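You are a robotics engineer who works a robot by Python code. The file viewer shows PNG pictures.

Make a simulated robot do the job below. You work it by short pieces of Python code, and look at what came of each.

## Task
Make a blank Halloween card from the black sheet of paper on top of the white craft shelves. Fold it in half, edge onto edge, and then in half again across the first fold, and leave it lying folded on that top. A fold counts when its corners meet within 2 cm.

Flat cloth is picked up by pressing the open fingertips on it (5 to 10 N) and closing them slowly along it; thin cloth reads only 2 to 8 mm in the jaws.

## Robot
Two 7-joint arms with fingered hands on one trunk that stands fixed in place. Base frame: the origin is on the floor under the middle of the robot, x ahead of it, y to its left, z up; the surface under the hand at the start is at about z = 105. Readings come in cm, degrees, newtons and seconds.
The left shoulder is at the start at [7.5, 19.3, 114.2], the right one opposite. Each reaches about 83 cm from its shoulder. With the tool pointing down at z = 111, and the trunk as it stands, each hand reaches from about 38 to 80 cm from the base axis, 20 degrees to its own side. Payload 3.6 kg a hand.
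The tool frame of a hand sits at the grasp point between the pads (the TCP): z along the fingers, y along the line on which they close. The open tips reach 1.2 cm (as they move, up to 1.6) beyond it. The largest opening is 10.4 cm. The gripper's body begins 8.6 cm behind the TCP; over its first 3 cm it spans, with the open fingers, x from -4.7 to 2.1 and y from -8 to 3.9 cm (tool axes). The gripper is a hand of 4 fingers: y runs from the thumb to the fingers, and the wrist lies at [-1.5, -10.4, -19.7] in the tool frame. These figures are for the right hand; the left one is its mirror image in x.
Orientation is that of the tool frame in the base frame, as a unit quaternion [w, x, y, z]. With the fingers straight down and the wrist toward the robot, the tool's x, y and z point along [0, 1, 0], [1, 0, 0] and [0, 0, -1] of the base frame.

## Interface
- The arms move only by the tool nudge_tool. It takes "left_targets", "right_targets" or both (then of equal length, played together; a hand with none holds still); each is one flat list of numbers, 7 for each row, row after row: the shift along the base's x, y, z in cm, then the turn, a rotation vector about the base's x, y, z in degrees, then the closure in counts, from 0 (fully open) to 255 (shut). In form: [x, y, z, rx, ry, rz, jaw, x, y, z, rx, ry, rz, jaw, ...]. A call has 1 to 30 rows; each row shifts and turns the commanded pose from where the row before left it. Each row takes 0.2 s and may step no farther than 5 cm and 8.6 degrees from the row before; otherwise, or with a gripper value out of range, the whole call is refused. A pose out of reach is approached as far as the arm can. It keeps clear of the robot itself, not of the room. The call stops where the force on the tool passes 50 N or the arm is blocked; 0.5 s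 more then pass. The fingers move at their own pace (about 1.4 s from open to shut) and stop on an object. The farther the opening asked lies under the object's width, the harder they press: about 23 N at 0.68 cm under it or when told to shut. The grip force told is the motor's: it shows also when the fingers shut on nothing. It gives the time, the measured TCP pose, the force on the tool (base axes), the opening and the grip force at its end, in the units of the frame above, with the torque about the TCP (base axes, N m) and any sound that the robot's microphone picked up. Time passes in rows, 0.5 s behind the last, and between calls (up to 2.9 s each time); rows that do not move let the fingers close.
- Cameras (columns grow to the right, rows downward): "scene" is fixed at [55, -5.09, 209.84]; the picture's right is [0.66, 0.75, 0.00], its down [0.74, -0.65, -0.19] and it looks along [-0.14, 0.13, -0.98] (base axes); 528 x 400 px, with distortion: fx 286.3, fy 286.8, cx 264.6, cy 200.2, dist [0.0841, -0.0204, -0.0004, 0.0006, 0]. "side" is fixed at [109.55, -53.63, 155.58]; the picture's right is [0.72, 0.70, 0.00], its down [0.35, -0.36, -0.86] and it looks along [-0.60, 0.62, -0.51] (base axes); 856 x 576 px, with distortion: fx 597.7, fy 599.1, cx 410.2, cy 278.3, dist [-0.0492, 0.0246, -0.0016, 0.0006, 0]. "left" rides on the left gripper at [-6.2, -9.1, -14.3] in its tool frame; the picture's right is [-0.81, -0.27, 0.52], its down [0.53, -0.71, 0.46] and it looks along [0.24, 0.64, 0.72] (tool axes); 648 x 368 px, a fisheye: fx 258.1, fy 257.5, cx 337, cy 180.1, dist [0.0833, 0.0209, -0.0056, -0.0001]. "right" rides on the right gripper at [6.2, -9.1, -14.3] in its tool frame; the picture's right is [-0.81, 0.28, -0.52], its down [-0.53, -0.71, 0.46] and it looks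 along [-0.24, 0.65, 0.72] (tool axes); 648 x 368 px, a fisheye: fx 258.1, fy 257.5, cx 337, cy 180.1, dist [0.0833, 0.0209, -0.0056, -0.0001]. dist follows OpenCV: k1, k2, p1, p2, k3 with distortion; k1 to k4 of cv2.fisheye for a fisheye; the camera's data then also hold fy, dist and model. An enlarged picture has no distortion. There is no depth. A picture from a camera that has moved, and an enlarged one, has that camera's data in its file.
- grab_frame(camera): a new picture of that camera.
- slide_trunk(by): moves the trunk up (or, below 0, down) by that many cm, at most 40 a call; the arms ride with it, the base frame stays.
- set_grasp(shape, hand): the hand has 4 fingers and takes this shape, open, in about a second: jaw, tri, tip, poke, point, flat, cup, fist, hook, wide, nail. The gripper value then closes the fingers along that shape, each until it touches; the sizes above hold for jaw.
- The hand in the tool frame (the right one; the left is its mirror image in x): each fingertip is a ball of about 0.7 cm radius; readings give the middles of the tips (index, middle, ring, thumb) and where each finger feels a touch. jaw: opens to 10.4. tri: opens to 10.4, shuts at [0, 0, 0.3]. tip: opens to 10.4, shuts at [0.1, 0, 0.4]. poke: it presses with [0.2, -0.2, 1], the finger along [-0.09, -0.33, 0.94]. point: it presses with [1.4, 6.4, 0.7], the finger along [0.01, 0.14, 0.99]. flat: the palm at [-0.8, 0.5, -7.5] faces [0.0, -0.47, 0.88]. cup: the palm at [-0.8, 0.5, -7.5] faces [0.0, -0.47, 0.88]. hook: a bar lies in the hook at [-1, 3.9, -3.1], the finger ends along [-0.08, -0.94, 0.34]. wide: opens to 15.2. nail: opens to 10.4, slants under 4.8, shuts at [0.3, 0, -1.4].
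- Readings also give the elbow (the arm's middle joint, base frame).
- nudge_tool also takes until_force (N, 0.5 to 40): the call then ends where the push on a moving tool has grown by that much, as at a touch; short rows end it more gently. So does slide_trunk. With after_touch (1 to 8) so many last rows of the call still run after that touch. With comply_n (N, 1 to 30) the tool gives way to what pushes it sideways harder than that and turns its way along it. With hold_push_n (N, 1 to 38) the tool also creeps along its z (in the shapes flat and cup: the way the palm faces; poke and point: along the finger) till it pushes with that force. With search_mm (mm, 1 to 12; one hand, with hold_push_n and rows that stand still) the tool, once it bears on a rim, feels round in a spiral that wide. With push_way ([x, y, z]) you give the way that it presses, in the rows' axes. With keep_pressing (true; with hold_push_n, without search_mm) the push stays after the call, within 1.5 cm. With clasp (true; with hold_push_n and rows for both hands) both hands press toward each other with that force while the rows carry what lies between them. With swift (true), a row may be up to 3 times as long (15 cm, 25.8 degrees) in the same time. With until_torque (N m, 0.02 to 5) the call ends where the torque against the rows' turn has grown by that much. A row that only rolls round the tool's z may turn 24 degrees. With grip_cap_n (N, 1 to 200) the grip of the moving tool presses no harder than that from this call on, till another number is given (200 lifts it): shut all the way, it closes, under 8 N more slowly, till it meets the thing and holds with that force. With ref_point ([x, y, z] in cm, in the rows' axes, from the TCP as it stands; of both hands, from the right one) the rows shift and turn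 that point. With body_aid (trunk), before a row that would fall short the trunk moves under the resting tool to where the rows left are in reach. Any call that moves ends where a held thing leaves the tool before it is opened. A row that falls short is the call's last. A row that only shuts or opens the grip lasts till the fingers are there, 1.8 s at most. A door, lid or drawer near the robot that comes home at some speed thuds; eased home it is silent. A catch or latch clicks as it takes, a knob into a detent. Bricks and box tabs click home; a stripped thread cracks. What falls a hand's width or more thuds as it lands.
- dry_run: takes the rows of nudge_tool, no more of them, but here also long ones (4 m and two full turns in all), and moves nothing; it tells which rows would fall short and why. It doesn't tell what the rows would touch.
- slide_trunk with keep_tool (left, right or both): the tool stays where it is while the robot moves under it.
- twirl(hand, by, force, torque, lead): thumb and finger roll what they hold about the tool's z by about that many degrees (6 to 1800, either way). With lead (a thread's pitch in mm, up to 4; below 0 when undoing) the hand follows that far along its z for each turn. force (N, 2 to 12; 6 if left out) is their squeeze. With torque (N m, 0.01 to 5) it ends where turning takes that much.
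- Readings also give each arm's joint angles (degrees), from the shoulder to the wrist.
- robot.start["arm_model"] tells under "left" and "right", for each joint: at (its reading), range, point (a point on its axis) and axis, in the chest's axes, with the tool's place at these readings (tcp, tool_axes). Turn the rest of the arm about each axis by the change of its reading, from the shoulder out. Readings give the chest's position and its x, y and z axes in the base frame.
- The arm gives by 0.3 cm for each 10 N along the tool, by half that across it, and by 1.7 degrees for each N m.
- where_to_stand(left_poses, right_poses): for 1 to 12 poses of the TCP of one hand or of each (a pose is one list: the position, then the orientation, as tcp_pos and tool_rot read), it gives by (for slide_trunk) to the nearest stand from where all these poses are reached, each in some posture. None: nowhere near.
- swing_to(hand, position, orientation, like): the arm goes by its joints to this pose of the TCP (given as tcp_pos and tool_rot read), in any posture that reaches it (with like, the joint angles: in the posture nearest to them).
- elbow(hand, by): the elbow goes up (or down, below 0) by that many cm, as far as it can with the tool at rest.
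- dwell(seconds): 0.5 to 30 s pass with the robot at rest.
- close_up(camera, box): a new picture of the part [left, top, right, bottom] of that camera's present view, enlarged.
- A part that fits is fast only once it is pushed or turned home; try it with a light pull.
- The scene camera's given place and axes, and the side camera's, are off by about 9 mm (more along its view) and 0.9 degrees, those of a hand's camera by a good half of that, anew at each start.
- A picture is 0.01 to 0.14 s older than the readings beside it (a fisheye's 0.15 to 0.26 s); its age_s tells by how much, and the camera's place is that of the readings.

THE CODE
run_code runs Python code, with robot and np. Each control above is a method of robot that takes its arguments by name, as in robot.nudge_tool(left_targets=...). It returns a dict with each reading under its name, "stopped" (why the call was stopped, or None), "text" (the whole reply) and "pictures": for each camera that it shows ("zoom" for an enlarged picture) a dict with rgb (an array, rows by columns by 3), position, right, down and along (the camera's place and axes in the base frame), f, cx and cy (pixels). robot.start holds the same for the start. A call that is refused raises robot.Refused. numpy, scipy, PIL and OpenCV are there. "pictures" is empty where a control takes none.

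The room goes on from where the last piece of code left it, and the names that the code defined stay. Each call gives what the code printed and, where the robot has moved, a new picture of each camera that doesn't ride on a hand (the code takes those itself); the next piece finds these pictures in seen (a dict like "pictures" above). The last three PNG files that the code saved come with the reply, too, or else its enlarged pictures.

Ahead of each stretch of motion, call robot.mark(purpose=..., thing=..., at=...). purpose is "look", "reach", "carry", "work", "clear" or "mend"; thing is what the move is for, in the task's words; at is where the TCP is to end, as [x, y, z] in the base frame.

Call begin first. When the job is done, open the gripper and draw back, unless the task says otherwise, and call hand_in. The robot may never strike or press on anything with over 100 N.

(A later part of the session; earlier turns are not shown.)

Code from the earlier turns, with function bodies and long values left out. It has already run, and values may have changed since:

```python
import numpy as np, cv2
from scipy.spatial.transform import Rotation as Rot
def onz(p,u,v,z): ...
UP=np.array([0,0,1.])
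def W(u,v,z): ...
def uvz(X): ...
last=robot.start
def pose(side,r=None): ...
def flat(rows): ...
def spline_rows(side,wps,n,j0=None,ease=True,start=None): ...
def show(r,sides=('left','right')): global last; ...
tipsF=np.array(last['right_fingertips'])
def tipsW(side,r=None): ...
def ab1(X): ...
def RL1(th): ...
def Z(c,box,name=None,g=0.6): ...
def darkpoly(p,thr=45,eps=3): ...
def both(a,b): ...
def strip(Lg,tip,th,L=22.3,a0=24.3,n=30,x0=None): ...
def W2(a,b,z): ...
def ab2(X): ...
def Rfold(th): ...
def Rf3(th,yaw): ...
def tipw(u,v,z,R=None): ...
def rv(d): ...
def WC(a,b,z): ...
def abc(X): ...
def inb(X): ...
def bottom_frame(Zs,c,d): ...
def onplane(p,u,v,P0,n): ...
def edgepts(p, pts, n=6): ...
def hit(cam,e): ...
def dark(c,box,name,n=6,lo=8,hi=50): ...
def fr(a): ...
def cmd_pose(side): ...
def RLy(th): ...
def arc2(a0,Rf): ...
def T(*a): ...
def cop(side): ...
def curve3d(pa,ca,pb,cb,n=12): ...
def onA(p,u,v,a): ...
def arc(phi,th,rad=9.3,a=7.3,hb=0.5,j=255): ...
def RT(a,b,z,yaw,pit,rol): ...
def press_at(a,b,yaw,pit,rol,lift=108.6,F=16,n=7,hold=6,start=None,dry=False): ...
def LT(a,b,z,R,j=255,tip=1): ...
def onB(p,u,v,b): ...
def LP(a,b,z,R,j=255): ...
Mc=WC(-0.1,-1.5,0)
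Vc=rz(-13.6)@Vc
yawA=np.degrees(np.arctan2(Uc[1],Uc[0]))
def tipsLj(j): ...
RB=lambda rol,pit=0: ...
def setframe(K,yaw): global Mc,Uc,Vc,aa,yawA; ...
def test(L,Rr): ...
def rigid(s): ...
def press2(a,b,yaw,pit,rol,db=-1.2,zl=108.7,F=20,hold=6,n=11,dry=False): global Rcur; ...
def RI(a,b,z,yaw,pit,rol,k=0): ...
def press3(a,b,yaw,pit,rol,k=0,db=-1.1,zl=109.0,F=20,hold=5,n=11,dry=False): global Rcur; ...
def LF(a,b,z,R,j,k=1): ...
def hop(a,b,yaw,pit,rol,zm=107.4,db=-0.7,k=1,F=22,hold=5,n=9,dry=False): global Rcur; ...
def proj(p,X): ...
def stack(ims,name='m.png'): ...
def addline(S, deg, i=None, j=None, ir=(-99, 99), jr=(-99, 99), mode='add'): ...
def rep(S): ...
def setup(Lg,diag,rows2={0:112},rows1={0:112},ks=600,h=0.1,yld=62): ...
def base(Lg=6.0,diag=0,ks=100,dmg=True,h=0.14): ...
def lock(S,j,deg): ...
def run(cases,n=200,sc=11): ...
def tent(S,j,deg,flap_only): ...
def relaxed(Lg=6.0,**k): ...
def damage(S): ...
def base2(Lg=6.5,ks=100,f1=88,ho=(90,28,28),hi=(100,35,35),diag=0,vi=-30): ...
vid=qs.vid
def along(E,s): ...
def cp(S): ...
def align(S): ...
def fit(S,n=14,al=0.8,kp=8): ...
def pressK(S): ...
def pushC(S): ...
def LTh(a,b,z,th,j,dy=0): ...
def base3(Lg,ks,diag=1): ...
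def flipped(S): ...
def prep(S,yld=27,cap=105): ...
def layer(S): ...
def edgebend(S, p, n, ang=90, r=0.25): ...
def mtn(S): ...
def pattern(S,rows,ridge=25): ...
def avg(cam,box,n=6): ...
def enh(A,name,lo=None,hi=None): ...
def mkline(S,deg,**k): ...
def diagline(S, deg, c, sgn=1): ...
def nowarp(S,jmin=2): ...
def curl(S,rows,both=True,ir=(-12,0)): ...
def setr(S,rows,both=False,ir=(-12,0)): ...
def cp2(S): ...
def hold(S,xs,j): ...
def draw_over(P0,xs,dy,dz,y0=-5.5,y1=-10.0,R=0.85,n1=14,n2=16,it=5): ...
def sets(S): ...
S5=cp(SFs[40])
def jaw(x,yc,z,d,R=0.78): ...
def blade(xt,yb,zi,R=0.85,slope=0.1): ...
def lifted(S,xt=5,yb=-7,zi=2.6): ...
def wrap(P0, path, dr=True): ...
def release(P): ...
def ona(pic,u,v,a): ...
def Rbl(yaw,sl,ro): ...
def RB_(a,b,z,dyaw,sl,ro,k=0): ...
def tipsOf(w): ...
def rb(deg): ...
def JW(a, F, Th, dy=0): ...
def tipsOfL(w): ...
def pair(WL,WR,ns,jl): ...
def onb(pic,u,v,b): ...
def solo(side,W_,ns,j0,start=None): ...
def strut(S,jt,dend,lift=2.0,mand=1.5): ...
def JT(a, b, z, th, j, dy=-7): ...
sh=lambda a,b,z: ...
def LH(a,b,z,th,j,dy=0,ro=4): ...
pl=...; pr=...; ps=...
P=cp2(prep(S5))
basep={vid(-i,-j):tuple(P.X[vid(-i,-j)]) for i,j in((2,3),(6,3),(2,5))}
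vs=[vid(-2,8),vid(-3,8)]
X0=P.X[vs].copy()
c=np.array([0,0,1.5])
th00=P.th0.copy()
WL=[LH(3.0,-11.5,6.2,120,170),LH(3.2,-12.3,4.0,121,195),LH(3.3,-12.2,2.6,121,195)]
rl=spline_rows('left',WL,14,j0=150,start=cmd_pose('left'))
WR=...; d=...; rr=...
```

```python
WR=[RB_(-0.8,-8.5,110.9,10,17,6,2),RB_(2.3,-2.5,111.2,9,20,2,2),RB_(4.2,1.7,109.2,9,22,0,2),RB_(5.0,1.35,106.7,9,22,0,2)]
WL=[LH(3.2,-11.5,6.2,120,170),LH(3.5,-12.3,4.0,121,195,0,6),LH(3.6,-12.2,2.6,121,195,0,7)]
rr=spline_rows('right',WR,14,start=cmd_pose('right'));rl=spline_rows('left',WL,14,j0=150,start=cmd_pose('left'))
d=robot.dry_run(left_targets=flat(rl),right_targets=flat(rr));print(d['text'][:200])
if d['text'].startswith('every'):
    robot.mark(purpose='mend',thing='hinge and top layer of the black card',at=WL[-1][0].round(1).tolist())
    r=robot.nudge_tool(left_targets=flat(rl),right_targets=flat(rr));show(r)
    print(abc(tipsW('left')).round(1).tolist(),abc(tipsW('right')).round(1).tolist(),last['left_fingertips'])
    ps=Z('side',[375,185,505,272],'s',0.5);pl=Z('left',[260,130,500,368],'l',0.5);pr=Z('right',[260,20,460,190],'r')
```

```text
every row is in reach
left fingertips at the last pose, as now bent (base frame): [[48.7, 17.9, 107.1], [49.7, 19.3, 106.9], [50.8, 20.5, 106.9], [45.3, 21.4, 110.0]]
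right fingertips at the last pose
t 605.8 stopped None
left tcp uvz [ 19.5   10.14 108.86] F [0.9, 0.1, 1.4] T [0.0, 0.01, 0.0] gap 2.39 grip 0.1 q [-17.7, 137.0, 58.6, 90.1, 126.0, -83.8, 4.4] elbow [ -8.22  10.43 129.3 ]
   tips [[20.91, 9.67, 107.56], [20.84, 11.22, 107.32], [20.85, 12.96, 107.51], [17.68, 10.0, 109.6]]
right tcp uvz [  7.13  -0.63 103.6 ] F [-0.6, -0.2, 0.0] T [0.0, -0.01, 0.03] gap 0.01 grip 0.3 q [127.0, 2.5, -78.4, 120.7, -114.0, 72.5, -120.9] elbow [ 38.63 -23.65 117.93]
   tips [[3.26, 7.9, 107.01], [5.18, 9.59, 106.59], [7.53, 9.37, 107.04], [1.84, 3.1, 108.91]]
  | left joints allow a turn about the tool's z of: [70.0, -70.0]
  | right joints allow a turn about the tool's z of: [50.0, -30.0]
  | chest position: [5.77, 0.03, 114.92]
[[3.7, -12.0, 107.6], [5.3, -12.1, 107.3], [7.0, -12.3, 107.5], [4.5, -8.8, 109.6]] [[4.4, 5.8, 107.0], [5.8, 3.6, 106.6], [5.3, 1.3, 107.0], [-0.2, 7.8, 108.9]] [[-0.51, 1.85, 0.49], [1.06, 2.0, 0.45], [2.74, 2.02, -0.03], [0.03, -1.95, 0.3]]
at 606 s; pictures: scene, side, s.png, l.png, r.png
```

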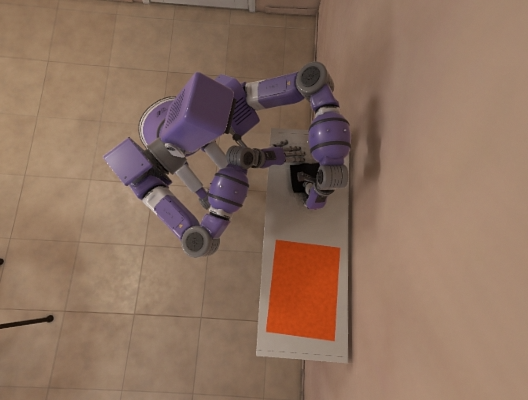

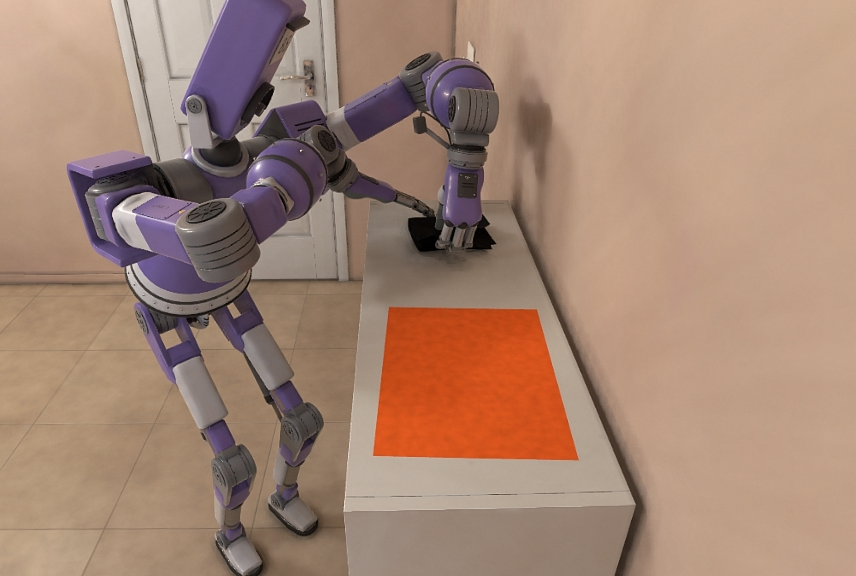

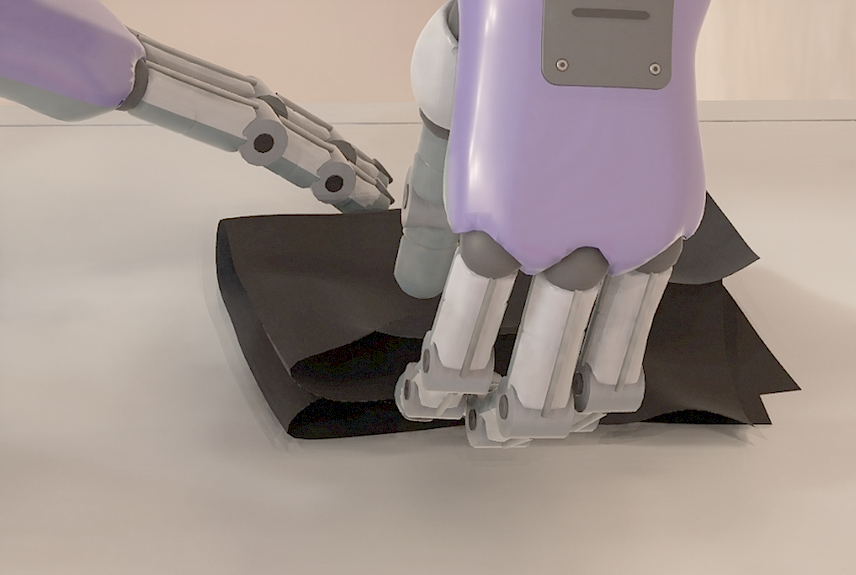

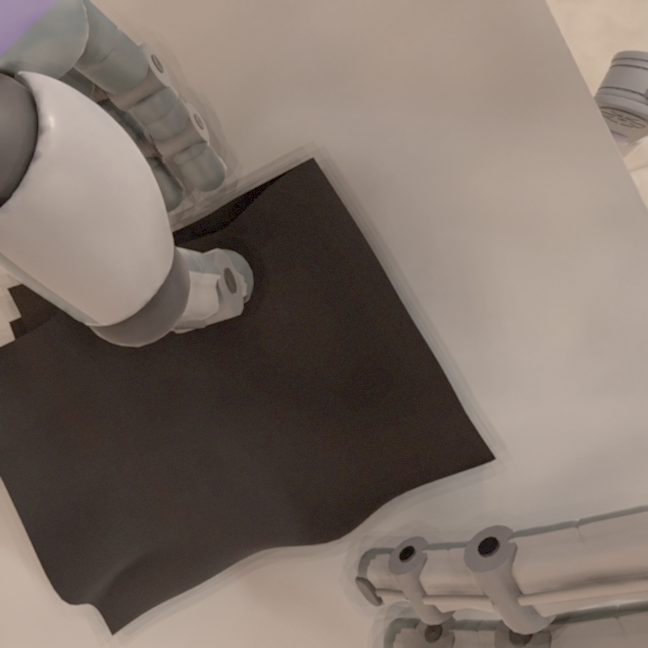

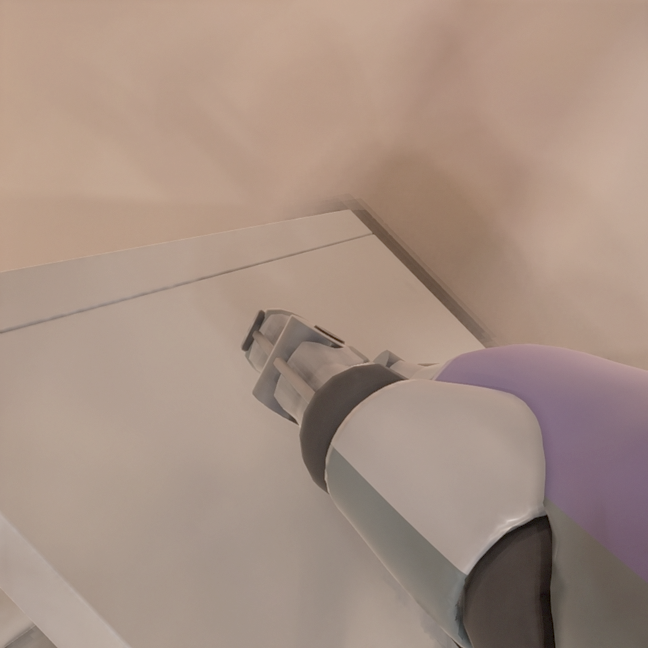

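```python
print('hinge L',[abc(onz(pl,u,v,106.5)).round(1).tolist() for u,v in ((495,459),(400,495),(340,540),(270,547),(113,635))],[np.round(proj(pl,t_)) for t_ in tipsW('right')[1:3]])
pR,RR=cmd_pose('right');w=(pR-Vc*0.65-UP*0.3,RR,0)
WL=[LH(3.6,-11.3,2.6,121,195,0,7),LH(3.6,-10.1,2.55,121,195,0,7),LH(3.5,-9.2,3.3,121,195,0,7),LH(3.4,-8.6,5.0,121,195,0,5)]
rl,rr=pair(WL,[w]*4,(2,3,3,3),195)
d=robot.dry_run(left_targets=flat(rl),right_targets=flat(rr));print(d['text'][:200])
if d['text'].startswith('every'):
    robot.mark(purpose='mend',thing='top layer of the black card',at=WL[-1][0].round(1).tolist())
    r=robot.nudge_tool(left_targets=flat(rl),right_targets=flat(rr));show(r)
    print(abc(tipsW('left')).round(1).tolist(),abc(tipsW('right')).round(1).tolist(),last['left_fingertips'])
    ps=Z('side',[375,185,505,272],'s',0.5);pl=Z('left',[260,130,500,368],'l',0.5)
```

```text
hinge L [[0.2, 0.3, 106.5], [3.4, 0.1, 106.5], [5.9, 0.5, 106.5], [8.1, -0.3, 106.5], [14.6, -0.0, 106.5]] [array([397., 639.]), array([373., 570.])]
every row is in reach
left fingertips at the last pose, as now bent (base frame): [[45.1, 20.3, 109.9], [46.1, 21.7, 109.7], [47.2, 22.9, 109.9], [42.8, 22.8, 111.9]]
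right fingertips at the last pose
t 608.4 stopped None
left tcp uvz [ 15.99   9.37 111.13] F [-0.1, 0.2, 0.1] T [-0.02, -0.04, 0.01] gap 2.4 grip 0.0 q [-11.4, 132.0, 58.2, 96.6, 125.2, -86.9, 6.1] elbow [-11.91   9.27 130.27]
   tips [[17.41, 8.93, 109.81], [17.27, 10.59, 109.75], [17.36, 12.23, 109.88], [14.17, 9.21, 111.86]]
right tcp uvz [  7.93  -0.55 103.35] F [-0.2, 0.8, 0.2] T [-0.01, -0.04, -0.01] gap 0.01 grip 0.0 q [126.5, 3.7, -78.6, 121.0, -114.2, 72.0, -121.7] elbow [ 39.25 -24.15 117.99]
   tips [[4.06, 7.98, 106.76], [5.97, 9.67, 106.34], [8.33, 9.45, 106.79], [2.63, 3.18, 108.66]]
  | left joints allow a turn about the tool's z of: [80.0, -80.0]
  | right joints allow a turn about the tool's z of: [70.0, -30.0]
  | chest position: [5.78, 0.03, 114.92]
[[3.5, -8.4, 109.8], [5.1, -8.5, 109.7], [6.8, -8.8, 109.9], [4.2, -5.2, 111.9]] [[4.4, 5.0, 106.8], [5.8, 2.8, 106.3], [5.2, 0.5, 106.8], [-0.2, 7.0, 108.7]] [[-0.51, 1.85, 0.49], [1.15, 1.89, 0.37], [2.74, 2.02, -0.03], [0.03, -1.95, 0.3]]
at 608 s; pictures: scene, side, s.png, l.png
```

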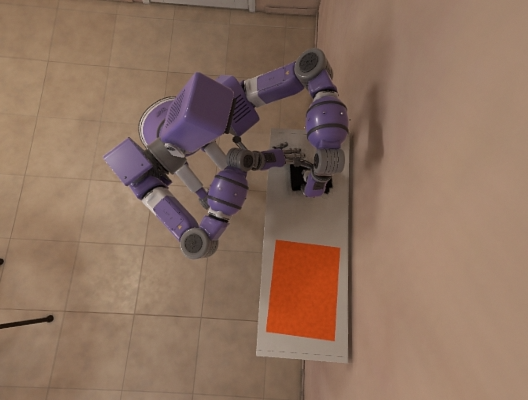

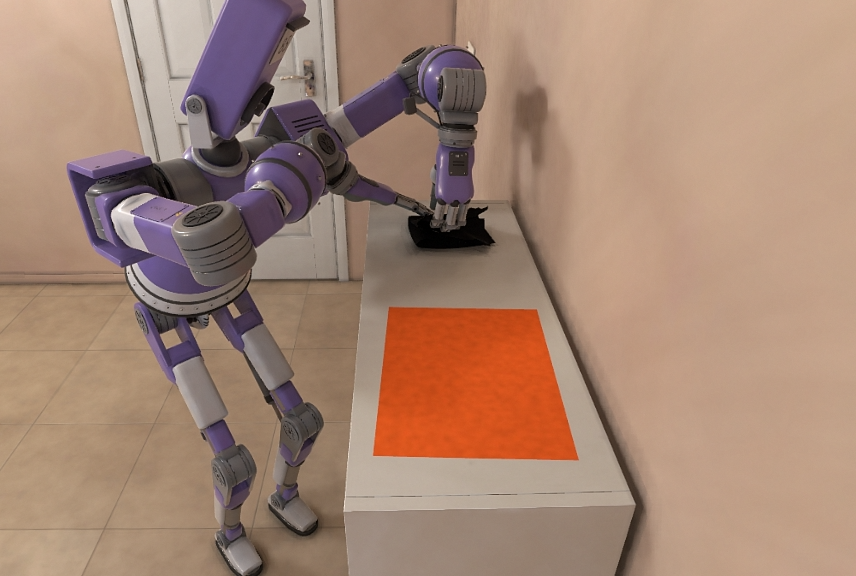

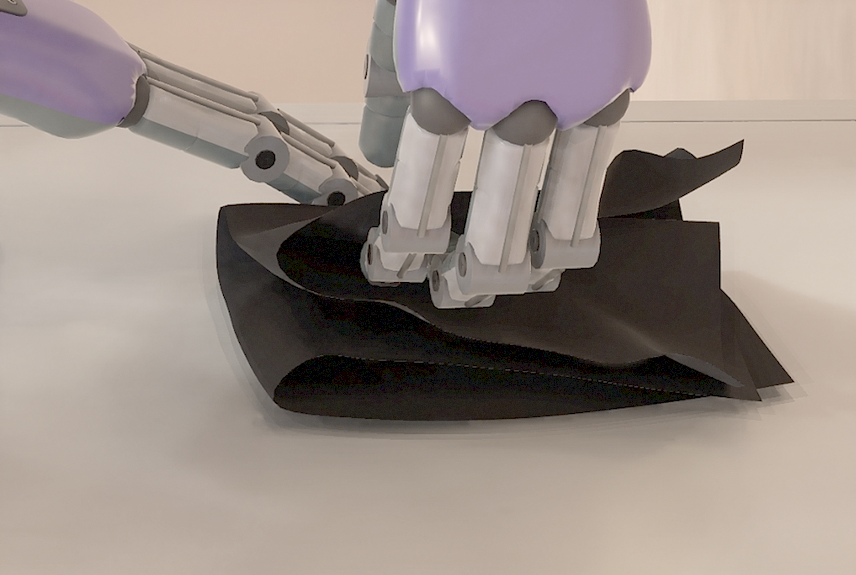

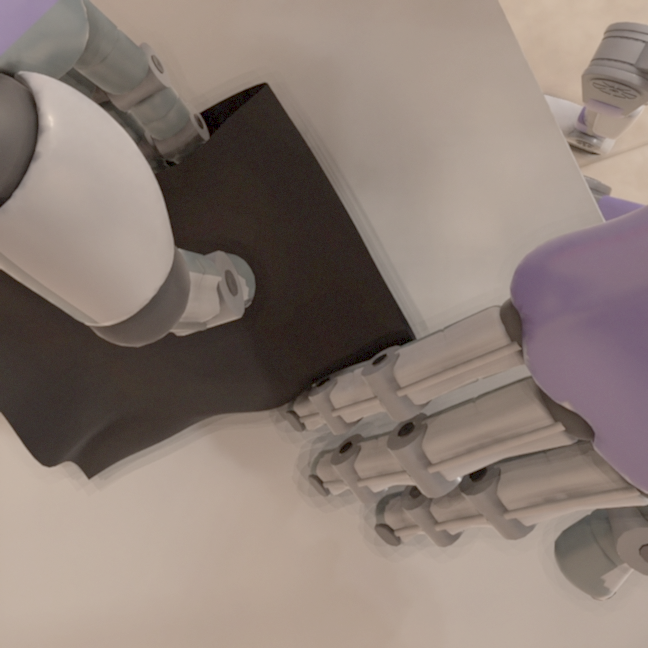

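```python
WL=[LH(3.4,-7.9,6.6,121,195,0,4),LH(3.3,-7.0,8.0,121,200,0,3),LH(3.3,-6.2,8.8,121,215,0,3),LH(3.3,-5.7,9.2,121,255,0,3)]
rl=solo('left',WL,(2,2,2,3),195)+[[0,0,0,0,0,0,255]]
d=robot.dry_run(left_targets=flat(rl));print(d['text'][:200])
if d['text'].startswith('every'):
    robot.mark(purpose='mend',thing='lift the flap of the black card',at=WL[-1][0].round(1).tolist())
    r=robot.nudge_tool(left_targets=flat(rl),grip_cap_n=3);show(r)
    print(abc(tipsW('left')).round(1).tolist(),abc(tipsW('right')).round(1).tolist(),last['left_fingertips'])
    ps=Z('side',[365,170,515,272],'s',0.5);pl=Z('left',[260,130,500,368],'l',0.5)
```

```text
every row is in reach
left fingertips at the last pose, as now bent (base frame): [[43.5, 21.3, 113.5], [44.5, 22.7, 113.4], [45.6, 23.9, 113.6], [41.2, 23.8, 115.5]]
t 612.7 stopped None
left tcp uvz [ 14.04   9.1  114.85] F [0.1, 0.1, 0.3] T [0.01, 0.0, 0.01] gap 0.0 grip 2.8 q [-6.4, 131.7, 58.8, 96.2, 126.4, -92.2, 6.4] elbow [-12.89   8.46 131.17]
   tips [[14.34, 8.41, 114.09], [13.96, 10.26, 114.13], [13.57, 11.9, 114.64], [13.07, 9.0, 114.88]]
right tcp uvz [  7.93  -0.5  103.35] F [-0.1, 0.5, 0.2] T [-0.01, 0.01, 0.05] gap 0.01 grip 0.1 q [126.5, 3.6, -78.6, 120.9, -114.1, 72.0, -121.9] elbow [ 39.25 -24.15 117.99]
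   tips [[4.06, 8.03, 106.76], [5.97, 9.73, 106.34], [8.33, 9.51, 106.79], [2.64, 3.23, 108.66]]
  | left joints allow a turn about the tool's z of: [70.0, -70.0]
  | chest position: [5.77, 0.03, 114.92]
[[3.4, -5.3, 114.1], [5.3, -5.2, 114.1], [6.9, -5.0, 114.6], [4.1, -4.1, 114.9]] [[4.4, 5.0, 106.8], [5.8, 2.8, 106.3], [5.3, 0.5, 106.8], [-0.1, 7.0, 108.7]] [[-0.69, 0.59, 0.58], [1.19, 0.41, 0.52], [2.84, -0.04, 0.08], [0.03, -0.85, 0.48]]
at 613 s; pictures: scene, side, s.png, l.png
```

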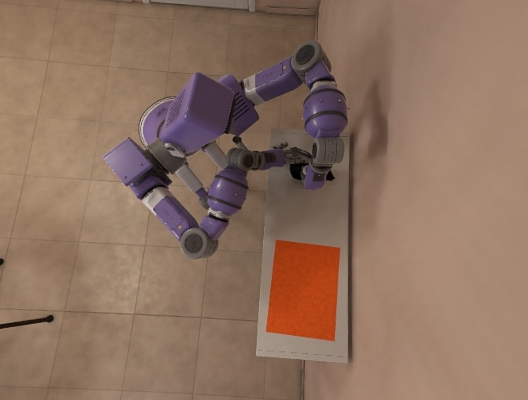

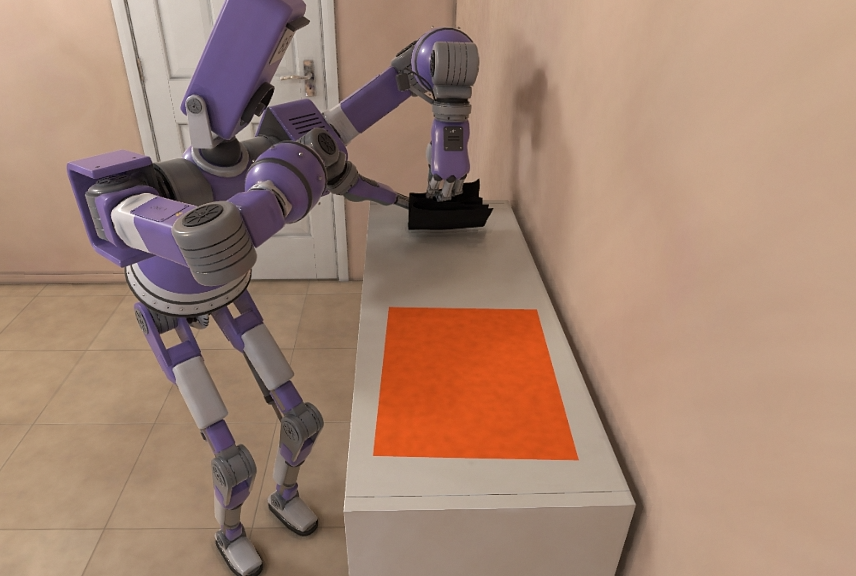

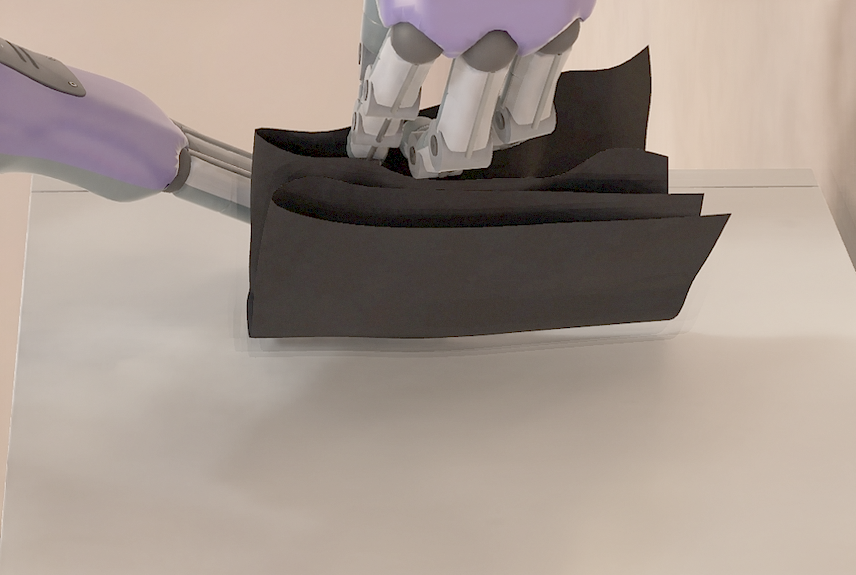

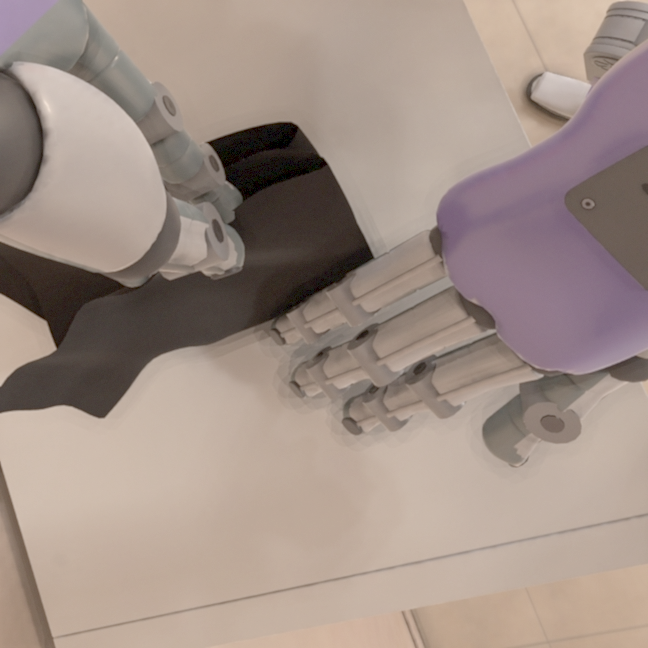

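```python
print('M2',T((ps,255,128),(pl,329,165)))
print('M1',T((ps,272,200),(pl,296,124)))
print('K',[abc(onz(ps,247,325,z)).round(1).tolist() for z in (105.3,105.8,106.3)],[ona(pl,373,257,0)])
print('Dhinge',[abc(onz(ps,u,v,105.2)).round(1).tolist() for u,v in ((252,338),(470,336),(676,318))])
print('C',T((ps,649,45),(pl,0,411)), 'ridge',[ona(pl,105,417,14.5)])
print('flap crease',[ona(pl,u,v,0.0) for u,v in ((329,165),(345,195),(360,230),(373,257))],[ona(ps,u,v,0.0) for u,v in ((255,128),(251,200),(248,280))])
print('base crease',[ona(ps,u,v,0.0) for u,v in ((272,200),(262,240),(254,290))])
print('B edge',curve3d(pl,[(329,165),(290,150),(225,178)],ps,[(255,128),(290,152),(380,160)],4).round(1))
pl2=Z('left',[310,160,420,270],'l2',0.4);ps2=Z('side',[400,180,450,235],'s2',0.4)
```

```text
M2 ([-0.5, -4.5, 114.6], [0.11, 0.11])
M1 ([-0.3, -6.2, 112.8], [0.09, 0.09])
K [[0.3, 0.3, 105.3], [0.1, -0.8, 105.8], [-0.1, -1.8, 106.3]] [[-0.0, -0.7, 110.1]]
Dhinge [[0.3, -0.6, 105.2], [7.7, -1.9, 105.2], [15.2, -2.0, 105.2]]
C ([12.9, -3.1, 115.7], [0.28, 0.28]) ridge [[14.5, 0.2, 107.5]]
flap crease [[-0.0, -4.2, 94.4], [0.0, -2.4, 99.5], [0.0, -1.4, 107.2], [-0.0, -0.7, 110.1]] [[0.0, -2.7, 113.8], [-0.0, -2.0, 111.0], [-0.0, -1.5, 107.9]]
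base crease [[0.0, -5.4, 112.4], [0.0, -3.9, 110.4], [0.0, -2.5, 107.9]]
B edge [[ -0.5  -4.5 114.6   0.1]
 [  0.1  -5.4 114.4   0. ]
 [  1.3  -5.7 114.    0. ]
 [  2.5  -5.8 113.9   0. ]]
at 613 s; pictures: l2.png, s2.png
```

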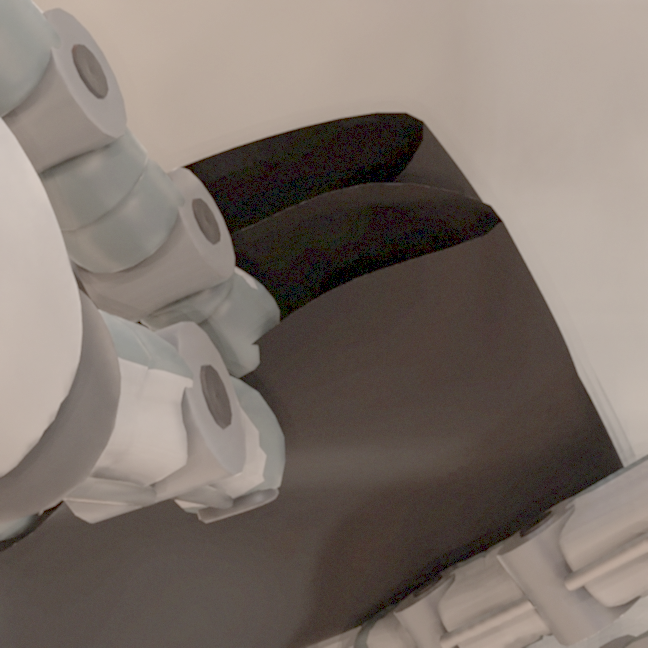

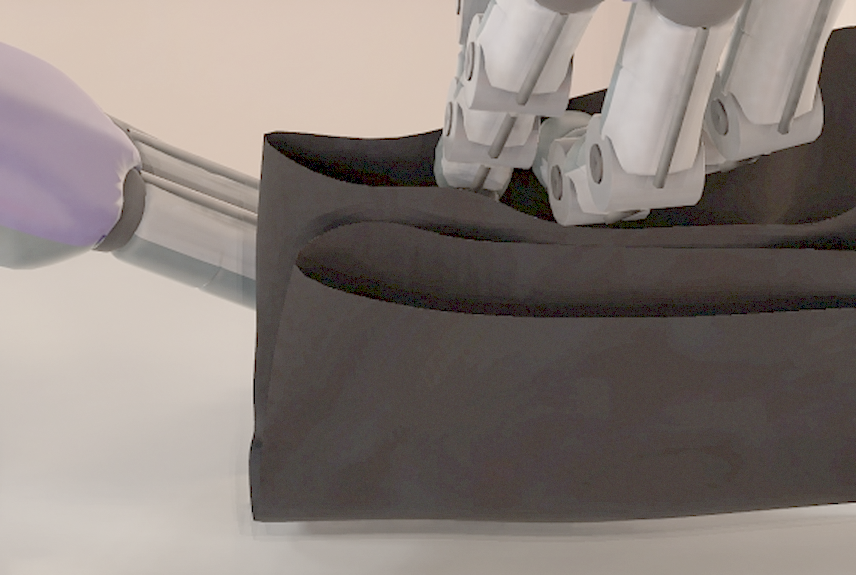

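```python
pc,Rc=cmd_pose('left');p,R=pose('left');print(abc(p),abc(pc))
def arcL(an,th,rad=10.5): 
    return (WC(abc(p)[0],-0.3-rad*np.cos(np.radians(an)),105.3+rad*np.sin(np.radians(an))),rb(3)@RLy(th),255)
print(abc(arcL(64.5,121)[0]))
WL=[arcL(58,124),arcL(48,129),arcL(39,133)]
WR=[RB_(3.0,1.6,108.2,9,22,0,2),RB_(-2.6,1.2,109.4,9,20,2,2),RB_(-3.6,-5,109.6,8,16,6,2),RB_(-3.0,-11.3,108.4,4,12,10,2)]
rr=spline_rows('right',WR,14,start=cmd_pose('right'));rl=spline_rows('left',WL,14,j0=255,start=(p,R))
for a in WR: print(tipsOf(a))
d=robot.dry_run(left_targets=flat(rl),right_targets=flat(rr));print(d['text'][:300])
```

```text
[  4.12  -5.07 114.85] [  3.96  -5.24 114.77]
[  4.12  -4.82 114.78]
[[2.2, 5.9, 108.3], [3.7, 3.8, 108.0], [3.0, 1.6, 108.2], [-2.7, 8.8, 110.0]]
[[-3.3, 5.5, 109.6], [-1.9, 3.4, 109.3], [-2.6, 1.2, 109.4], [-8.3, 8.4, 111.3]]
[[-4.2, -0.8, 110.1], [-2.8, -2.9, 109.7], [-3.6, -5.0, 109.6], [-9.1, 2.3, 111.7]]
[[-3.3, -7.1, 109.2], [-2.0, -9.2, 108.7], [-3.0, -11.3, 108.4], [-8.0, -3.7, 110.7]]
right hand would fall short: row 6, 7, 8 (row 6: the arm would meet the robot's body; short by 0.4 cm and 0.0 degrees; another posture of the arm reaches the last pose; with body_aid the robot looks for a place from which the rows are in reach)
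left fingertips at the last pose, as now bent (base fra
at 613 s; pictures: scene, side
```

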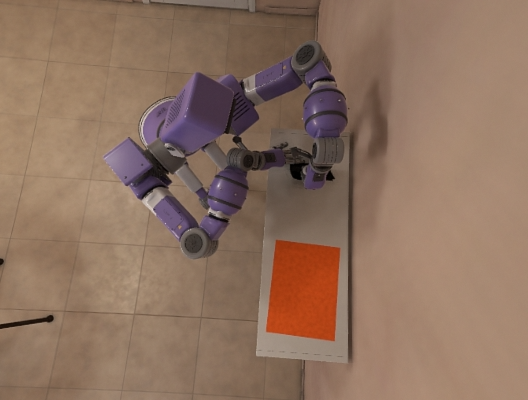

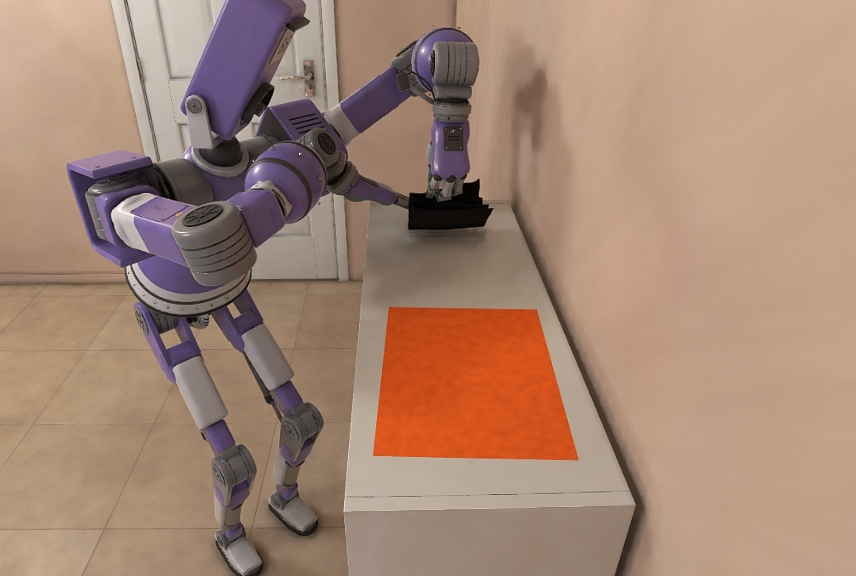

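```python
F1=(Mc.copy(),yawA)
def inF(K,yaw,fn):
    o=(Mc.copy(),yawA);setframe(K,yaw);w=fn();setframe(*o);return w
K2=W(12.8,7.8,0);y2=59
def arcL(an,th,rad=10.5,a=4.1): 
    return (WC(a,-0.3-rad*np.cos(np.radians(an)),105.3+rad*np.sin(np.radians(an))),rb(3)@RLy(th),255)
mid=lambda f:(F1[0]+(K2-F1[0])*f*np.array([1,1,0]),F1[1]+(y2-F1[1])*f)
WL=[inF(*mid(0.4),lambda:arcL(60,122)),inF(*mid(0.85),lambda:arcL(50,126)),inF(K2,y2,lambda:arcL(41,130))]
WR=[RB_(3.6,1.6,108.2,9,22,0,2),RB_(0.3,0.8,110.2,9,20,2,2),inF(K2,y2,lambda:RB_(-3.2,-3.5,110.2,6,17,6,2)),inF(K2,y2,lambda:RB_(-3.0,-11.3,108.4,3,12,10,2))]
rr=spline_rows('right',WR,16,start=cmd_pose('right'));rl=spline_rows('left',WL,11,j0=255,start=(p,R))+[[0,0,0,0,0,0,255]]*5
# check the right fingertips against the moving card's closed side
from scipy.spatial.transform import Rotation as Rot
pr_,Rr_=cmd_pose('right');pl_=p.copy()
for a,b in zip(rl,rr):
    pl_=pl_+a[:3];pr_=pr_+b[:3];Rr_=Rot.from_rotvec(np.radians(b[3:6])).as_matrix()@Rr_
    t_=abc(tipsF@Rr_.T+pr_);l_=abc(pl_);print((l_-[4.1,0,0]).round(1),t_[1].round(1),t_[2].round(1))
d=robot.dry_run(left_targets=flat(rl),right_targets=flat(rr));print(d['text'][:300])
```

```text
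[  0.3  -5.5 114.8] [  5.2   3.3 106.9] [  4.5   1.1 107.1]
[  0.7  -6.  114.6] [  4.6   3.7 107.6] [  3.9   1.5 107.9]
[  1.1  -6.6 114.5] [  3.8   3.8 108.5] [  3.1   1.6 108.7]
[  1.6  -7.3 114.3] [  2.5   3.6 109.4] [  1.8   1.4 109.6]
[  2.   -8.  114.1] [  1.2   3.1 110. ] [  0.5   0.9 110.2]
[  2.4  -8.8 113.8] [  0.5   2.2 110.1] [ -0.3  -0.  110.2]
[  2.8  -9.6 113.5] [  0.2   0.6 110.2] [ -0.5  -1.5 110.3]
[  3.1 -10.2 113.2] [  0.3  -1.3 110.2] [ -0.4  -3.5 110.3]
[  3.3 -10.8 112.8] [  0.6  -3.3 110.3] [ -0.2  -5.5 110.2]
[  3.4 -11.2 112.5] [  0.8  -5.1 110.3] [  0.   -7.3 110.2]
[  3.5 -11.6 112.2] [  0.9  -6.8 110.2] [  0.1  -8.9 110.1]
[  3.5 -11.6 112.2] [  1.   -8.3 110. ] [  0.2 -10.5 109.9]
[  3.5 -11.6 112.2] [  1.1  -9.7 109.7] [  0.3 -11.9 109.5]
[  3.5 -11.6 112.2] [  1.3 -11.  109.3] [  0.5 -13.1 109.1]
[  3.5 -11.6 112.2] [  1.5 -12.1 109. ] [  0.6 -14.2 108.7]
[  3.5 -11.6 112.2] [  1.6 -13.  108.7] [  0.8 -15.1 108.4]
every row is in reach
left fingertips at the last pose, as now bent (base frame): [[49.8, 21.2, 111.4], [50.6, 22.8, 111.4], [51.5, 24.3, 111.9], [49.3, 22.3, 112.2]]
right fingertips at the last pose, as now bent (base frame): [[45.3, 16.6, 109.5], [47.8, 16.4, 108.9], [49.3, 14.5, 108.8], [40.9, 1
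at 613 s; pictures: scene, side
```

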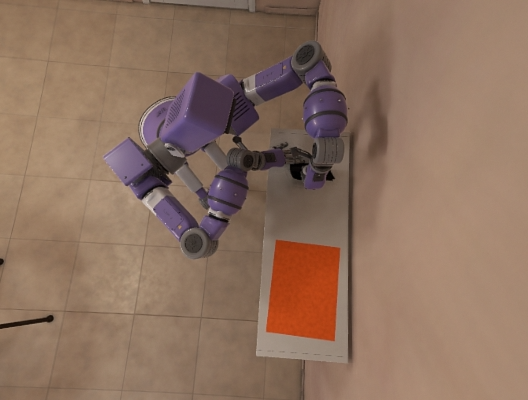

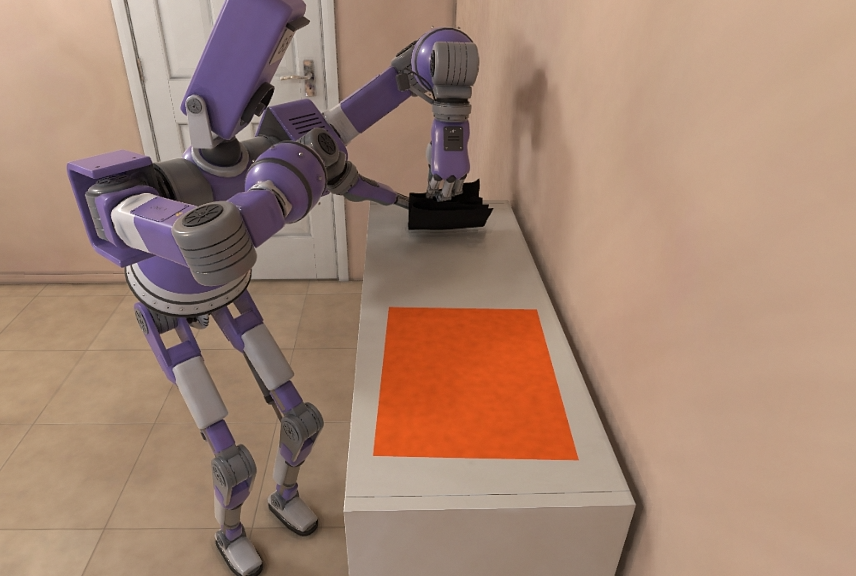

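```python
robot.mark(purpose='mend',thing='flap of the black card',at=WL[-1][0].round(1).tolist())
r=robot.nudge_tool(left_targets=flat(rl),right_targets=flat(rr));setframe(K2,y2);show(r)
print(abc(tipsW('left')).round(1).tolist(),abc(tipsW('right')).round(1).tolist(),last['left_fingertips'])
ps=Z('side',[385,180,525,274],'s',0.45);pl=Z('left',[260,130,500,368],'l',0.45);pr=Z('right',[240,20,440,190],'r',0.5)
```

```text
t 616.8 stopped None
left tcp uvz [ 20.14  13.59 112.08] F [-0.3, 0.4, -0.2] T [0.0, 0.02, 0.01] gap 0.0 grip 2.2 q [-19.5, 147.0, 57.9, 72.3, 126.1, -96.6, -0.4] elbow [ -3.3    8.67 130.57]
   tips [[20.36, 12.89, 111.29], [19.83, 14.7, 111.33], [19.5, 16.35, 111.9], [19.19, 13.44, 112.26]]
right tcp uvz [ 22.59  -2.03 104.53] F [-0.1, 0.3, 0.3] T [-0.03, 0.02, 0.03] gap 0.01 grip 0.1 q [113.8, 33.1, -70.1, 125.0, -108.2, 58.0, -140.2] elbow [ 46.92 -37.81 111.58]
   tips [[20.3, 6.24, 109.6], [22.25, 7.82, 109.0], [24.62, 7.37, 108.94], [18.8, 1.34, 111.19]]
  | left joints allow a turn about the tool's z of: [30.0, -40.0]
  | right joints allow a turn about the tool's z of: [350.0, -10.0]
  | chest position: [5.78, 0.03, 114.85]
[[3.5, -8.4, 111.3], [5.3, -8.3, 111.3], [7.0, -8.3, 111.9], [4.2, -7.4, 112.3]] [[-3.1, -7.0, 109.6], [-1.9, -9.3, 109.0], [-2.8, -11.5, 108.9], [-7.5, -4.6, 111.2]] [[-0.69, 0.59, 0.58], [1.18, 0.38, 0.59], [2.84, -0.04, 0.08], [0.03, -0.85, 0.48]]
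at 617 s; pictures: scene, side, s.png, l.png, r.png
```

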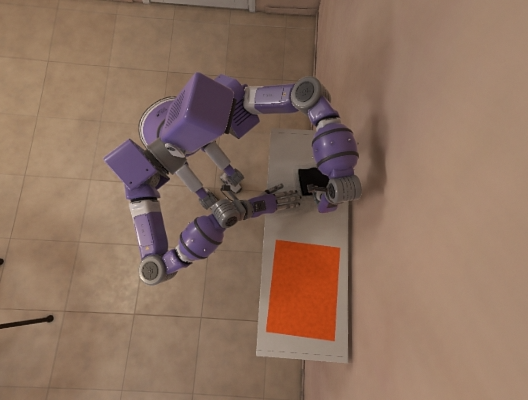

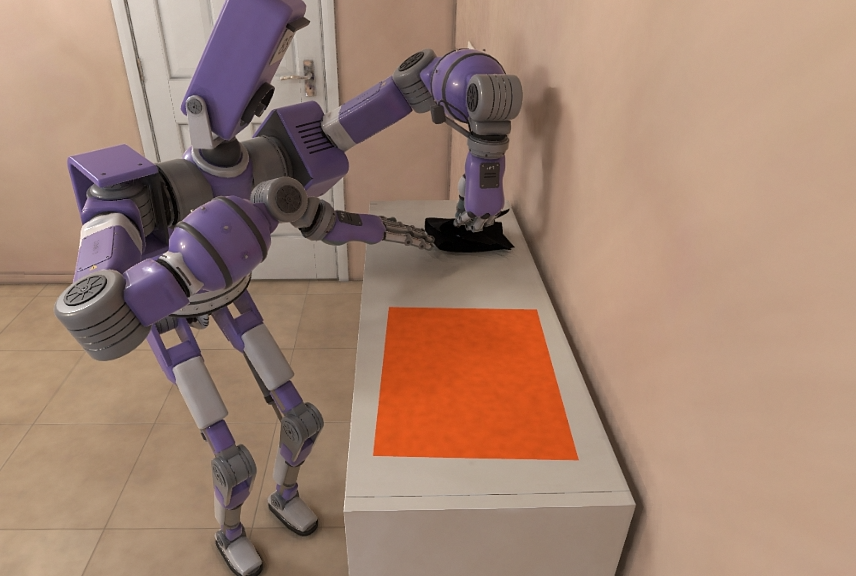

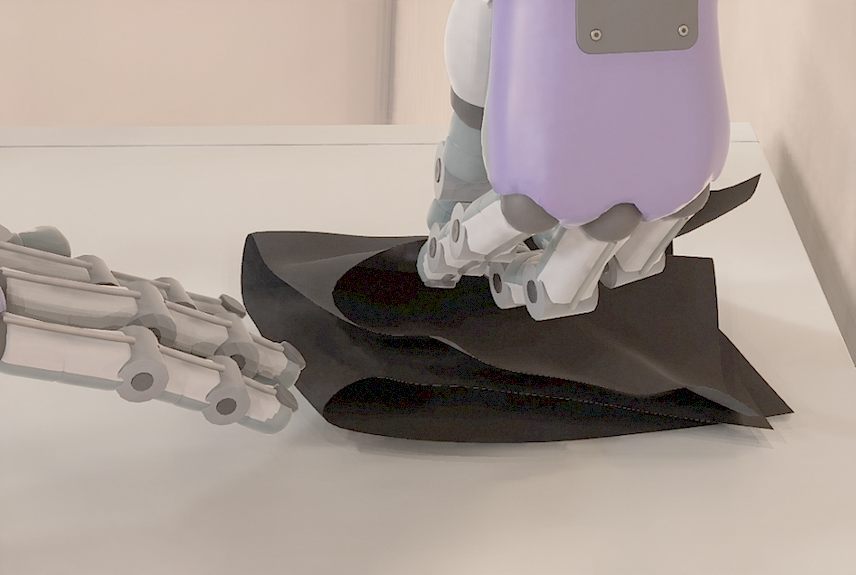

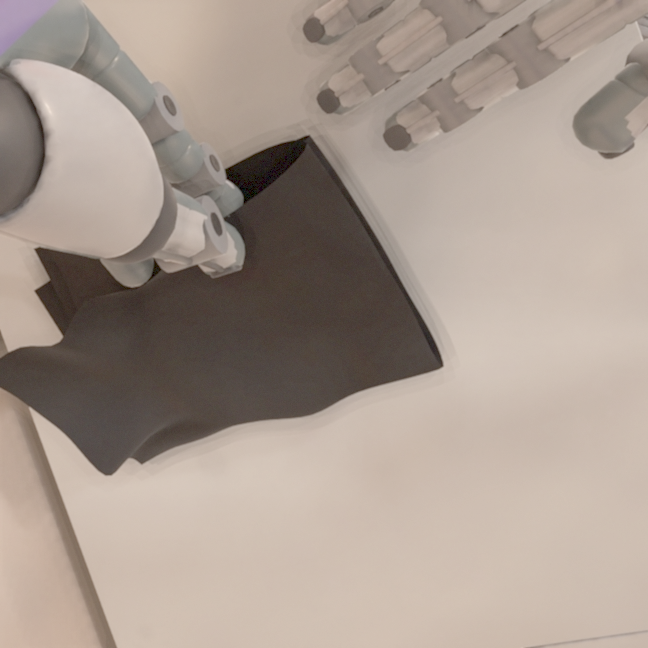

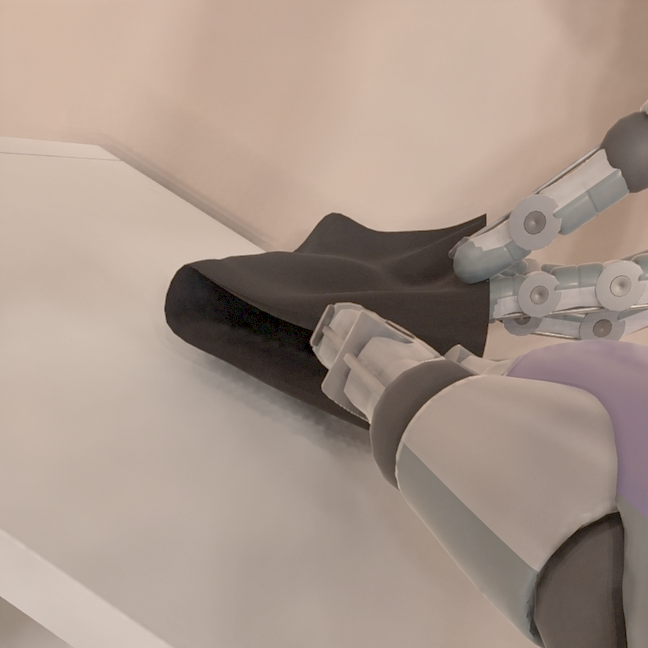

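```python
print('M2',T((ps,333,292),(pl,306,141)),'M1',T((ps,322,412),(pl,310,135)))
print('K',T((pl,443,365),(pr,166,312)),'Ho',[abc(onz(pl,141,463,z)).round(1).tolist() for z in (105.5,106.2)])
for b in (-9,-9.7,-10.4):
    print('B edge',[onb(ps,u,v,b) for u,v in ((333,292),(370,335),(425,336),(490,366),(600,388))])
    print('A edge',[onb(ps,u,v,b) for u,v in ((322,412),(372,378),(450,386),(550,396))])
print('B edge',curve3d(pl,[(306,141),(270,147),(228,168)],ps,[(333,292),(345,318),(370,335),(425,336),(490,366)],5).round(1))
print('flap crease',curve3d(pl,[(306,141),(350,205),(390,275),(420,335),(437,365)],ps,[(333,292),(300,282),(275,270),(258,250),(252,234)],6).round(1))
print('base crease',[ona(ps,u,v,0.0) for u,v in ((322,412),(290,378),(262,335),(243,295))])
print('flap crease R',[ona(pr,u,v,0.0) for u,v in ((187,264),(230,293),(270,315),(310,331))],'base',[ona(pr,u,v,0.0) for u,v in ((166,312),(185,338),(260,378),(368,428))])
```

```text
M2 ([-0.3, -8.6, 110.9], [0.11, 0.11]) M1 ([-0.4, -8.3, 106.9], [0.09, 0.09])
K ([0.2, 1.5, 107.1], [0.55, 0.55]) Ho [[14.6, 0.6, 105.5], [14.2, 0.3, 106.2]]
B edge [[-0.3, -9.0, 111.1], [0.9, -9.0, 109.5], [2.5, -9.0, 109.3], [4.6, -9.0, 108.1], [8.1, -9.0, 106.9]]
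A edge [[-0.5, -9.0, 107.2], [1.0, -9.0, 108.1], [3.4, -9.0, 107.6], [6.5, -9.0, 106.8]]
B edge [[-0.5, -9.7, 111.4], [0.6, -9.7, 109.9], [2.3, -9.7, 109.7], [4.3, -9.7, 108.4], [7.8, -9.7, 107.2]]
A edge [[-0.8, -9.7, 107.6], [0.7, -9.7, 108.5], [3.1, -9.7, 107.9], [6.2, -9.7, 107.2]]
B edge [[-0.8, -10.4, 111.8], [0.4, -10.4, 110.3], [2.0, -10.4, 110.0], [4.1, -10.4, 108.8], [7.5, -10.4, 107.6]]
A edge [[-1.0, -10.4, 108.0], [0.5, -10.4, 108.9], [2.9, -10.4, 108.3], [6.0, -10.4, 107.6]]
B edge [[ -0.3  -8.6 110.9   0.1]
 [  0.3  -8.8 110.    0. ]
 [  1.   -8.9 109.5   0. ]
 [  1.8  -9.  109.4   0. ]
 [  2.6  -9.1 109.3   0. ]]
flap crease [[ -0.4  -8.6 111.    0. ]
 [ -0.4  -6.8 110.3   0. ]
 [ -0.3  -4.8 109.6   0. ]
 [ -0.1  -2.8 109.    0. ]
 [  0.1  -0.7 108.5   0. ]
 [  0.4   1.3 108.2   0.1]]
base crease [[-0.0, -7.4, 106.4], [-0.0, -4.3, 106.0], [-0.0, -1.4, 106.0], [-0.0, 0.7, 106.5]]
flap crease R [[0.0, 0.8, 108.6], [-0.0, -0.8, 108.5], [-0.0, -2.2, 108.5], [-0.0, -3.6, 108.6]] base [[0.0, 1.0, 106.9], [-0.0, 0.1, 106.4], [-0.0, -2.8, 106.3], [0.0, -6.9, 106.6]]
at 617 s; pictures: none, as the robot has not moved
```

```python
def arcL(an,th,rad=10.95,a=4.2): 
    return (WC(a,0.8-rad*np.cos(np.radians(an)),105.3+rad*np.sin(np.radians(an))),rb(3)@RLy(th),255)
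p,R=pose('left');print(abc(p),abc(arcL(37.5,130)[0]))
WR=[RB_(-1.0,-7.3,108.3,1,12,8,1),RB_(0.5,-7.1,108.1,0,12,8,1),RB_(1.2,-7.1,108.0,0,12,8,1),RB_(2.2,-7.2,108.0,0,11,8,1),RB_(4.8,-7.4,108.0,0,10,8,1)]
WL=[arcL(38,130),arcL(40,129),arcL(48,126),arcL(56,123),arcL(58,122)]
for a in WR: print(tipsOf(a))
rl=solo('left',WL,(3,2,3,3,4),255,start=(p,R));rr=solo('right',WR,(3,2,3,3,4),0)
d=robot.dry_run(left_targets=flat(rl),right_targets=flat(rr));print(d['text'][:200])
if d['text'].startswith('every'):
    robot.mark(purpose='mend',thing='inside of the black card, under the flap',at=WR[-1][0].round(1).tolist())
    r=robot.nudge_tool(left_targets=flat(rl[:11]),right_targets=flat(rr[:11]));show(r)
    print(abc(tipsW('left')).round(1).tolist(),abc(tipsW('right')).round(1).tolist())
    ps=Z('side',[385,175,525,269],'s',0.45);pl=Z('left',[260,130,500,368],'l',0.45);pr=Z('right',[240,20,440,190],'r',0.5)
```

```text
[  4.18  -8.36 112.08] [  4.2   -7.89 111.97]
[[-2.1, -5.0, 108.8], [-1.0, -7.3, 108.3], [-2.1, -9.3, 108.1], [-6.7, -1.5, 110.2]]
[[-0.6, -4.8, 108.6], [0.5, -7.1, 108.1], [-0.6, -9.1, 107.9], [-5.1, -1.2, 110.0]]
[[0.1, -4.8, 108.5], [1.2, -7.1, 108.0], [0.1, -9.1, 107.8], [-4.4, -1.2, 109.9]]
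[[1.1, -4.9, 108.4], [2.2, -7.2, 108.0], [1.1, -9.2, 107.8], [-3.5, -1.3, 109.8]]
[[3.7, -5.1, 108.4], [4.8, -7.4, 108.0], [3.7, -9.4, 107.7], [-0.9, -1.5, 109.7]]
every row is in reach
left fingertips at the last pose, as now bent (base frame): [[47.1, 22.8, 113.9], [47.8, 24.5, 113.8], [48.6, 26.0, 114.4], [46.4, 24.1, 114.6]]
right fingertips at the last pose
t 619.4 stopped None
left tcp uvz [ 17.24  12.93 114.45] F [-0.1, 0.5, 0.2] T [0.01, 0.0, 0.0] gap 0.0 grip 3.2 q [-12.6, 138.2, 58.7, 82.5, 125.3, -93.7, 2.7] elbow [ -8.44   8.91 131.4 ]
   tips [[17.5, 12.28, 113.88], [17.01, 14.05, 113.69], [16.6, 15.69, 114.27], [16.28, 12.77, 114.51]]
right tcp uvz [ 19.43   1.72 103.6 ] F [0.2, -0.6, 0.3] T [0.0, 0.0, -0.01] gap 0.01 grip 0.1 q [114.0, 23.7, -73.1, 122.0, -119.0, 60.6, -131.6] elbow [ 45.29 -33.02 111.5 ]
   tips [[17.34, 9.98, 108.78], [19.36, 11.5, 108.26], [21.71, 10.96, 108.24], [15.61, 5.12, 110.24]]
  | left joints allow a turn about the tool's z of: [60.0, -60.0]
  | right joints allow a turn about the tool's z of: [350.0, -20.0]
  | chest position: [5.78, 0.04, 114.85]
[[3.4, -5.5, 113.9], [5.3, -5.4, 113.7], [7.0, -5.3, 114.3], [4.2, -4.4, 114.5]] [[1.2, -4.9, 108.8], [2.3, -7.2, 108.3], [1.3, -9.4, 108.2], [-3.2, -2.2, 110.2]]
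at 620 s; pictures: scene, side, s.png, l.png, r.png
```

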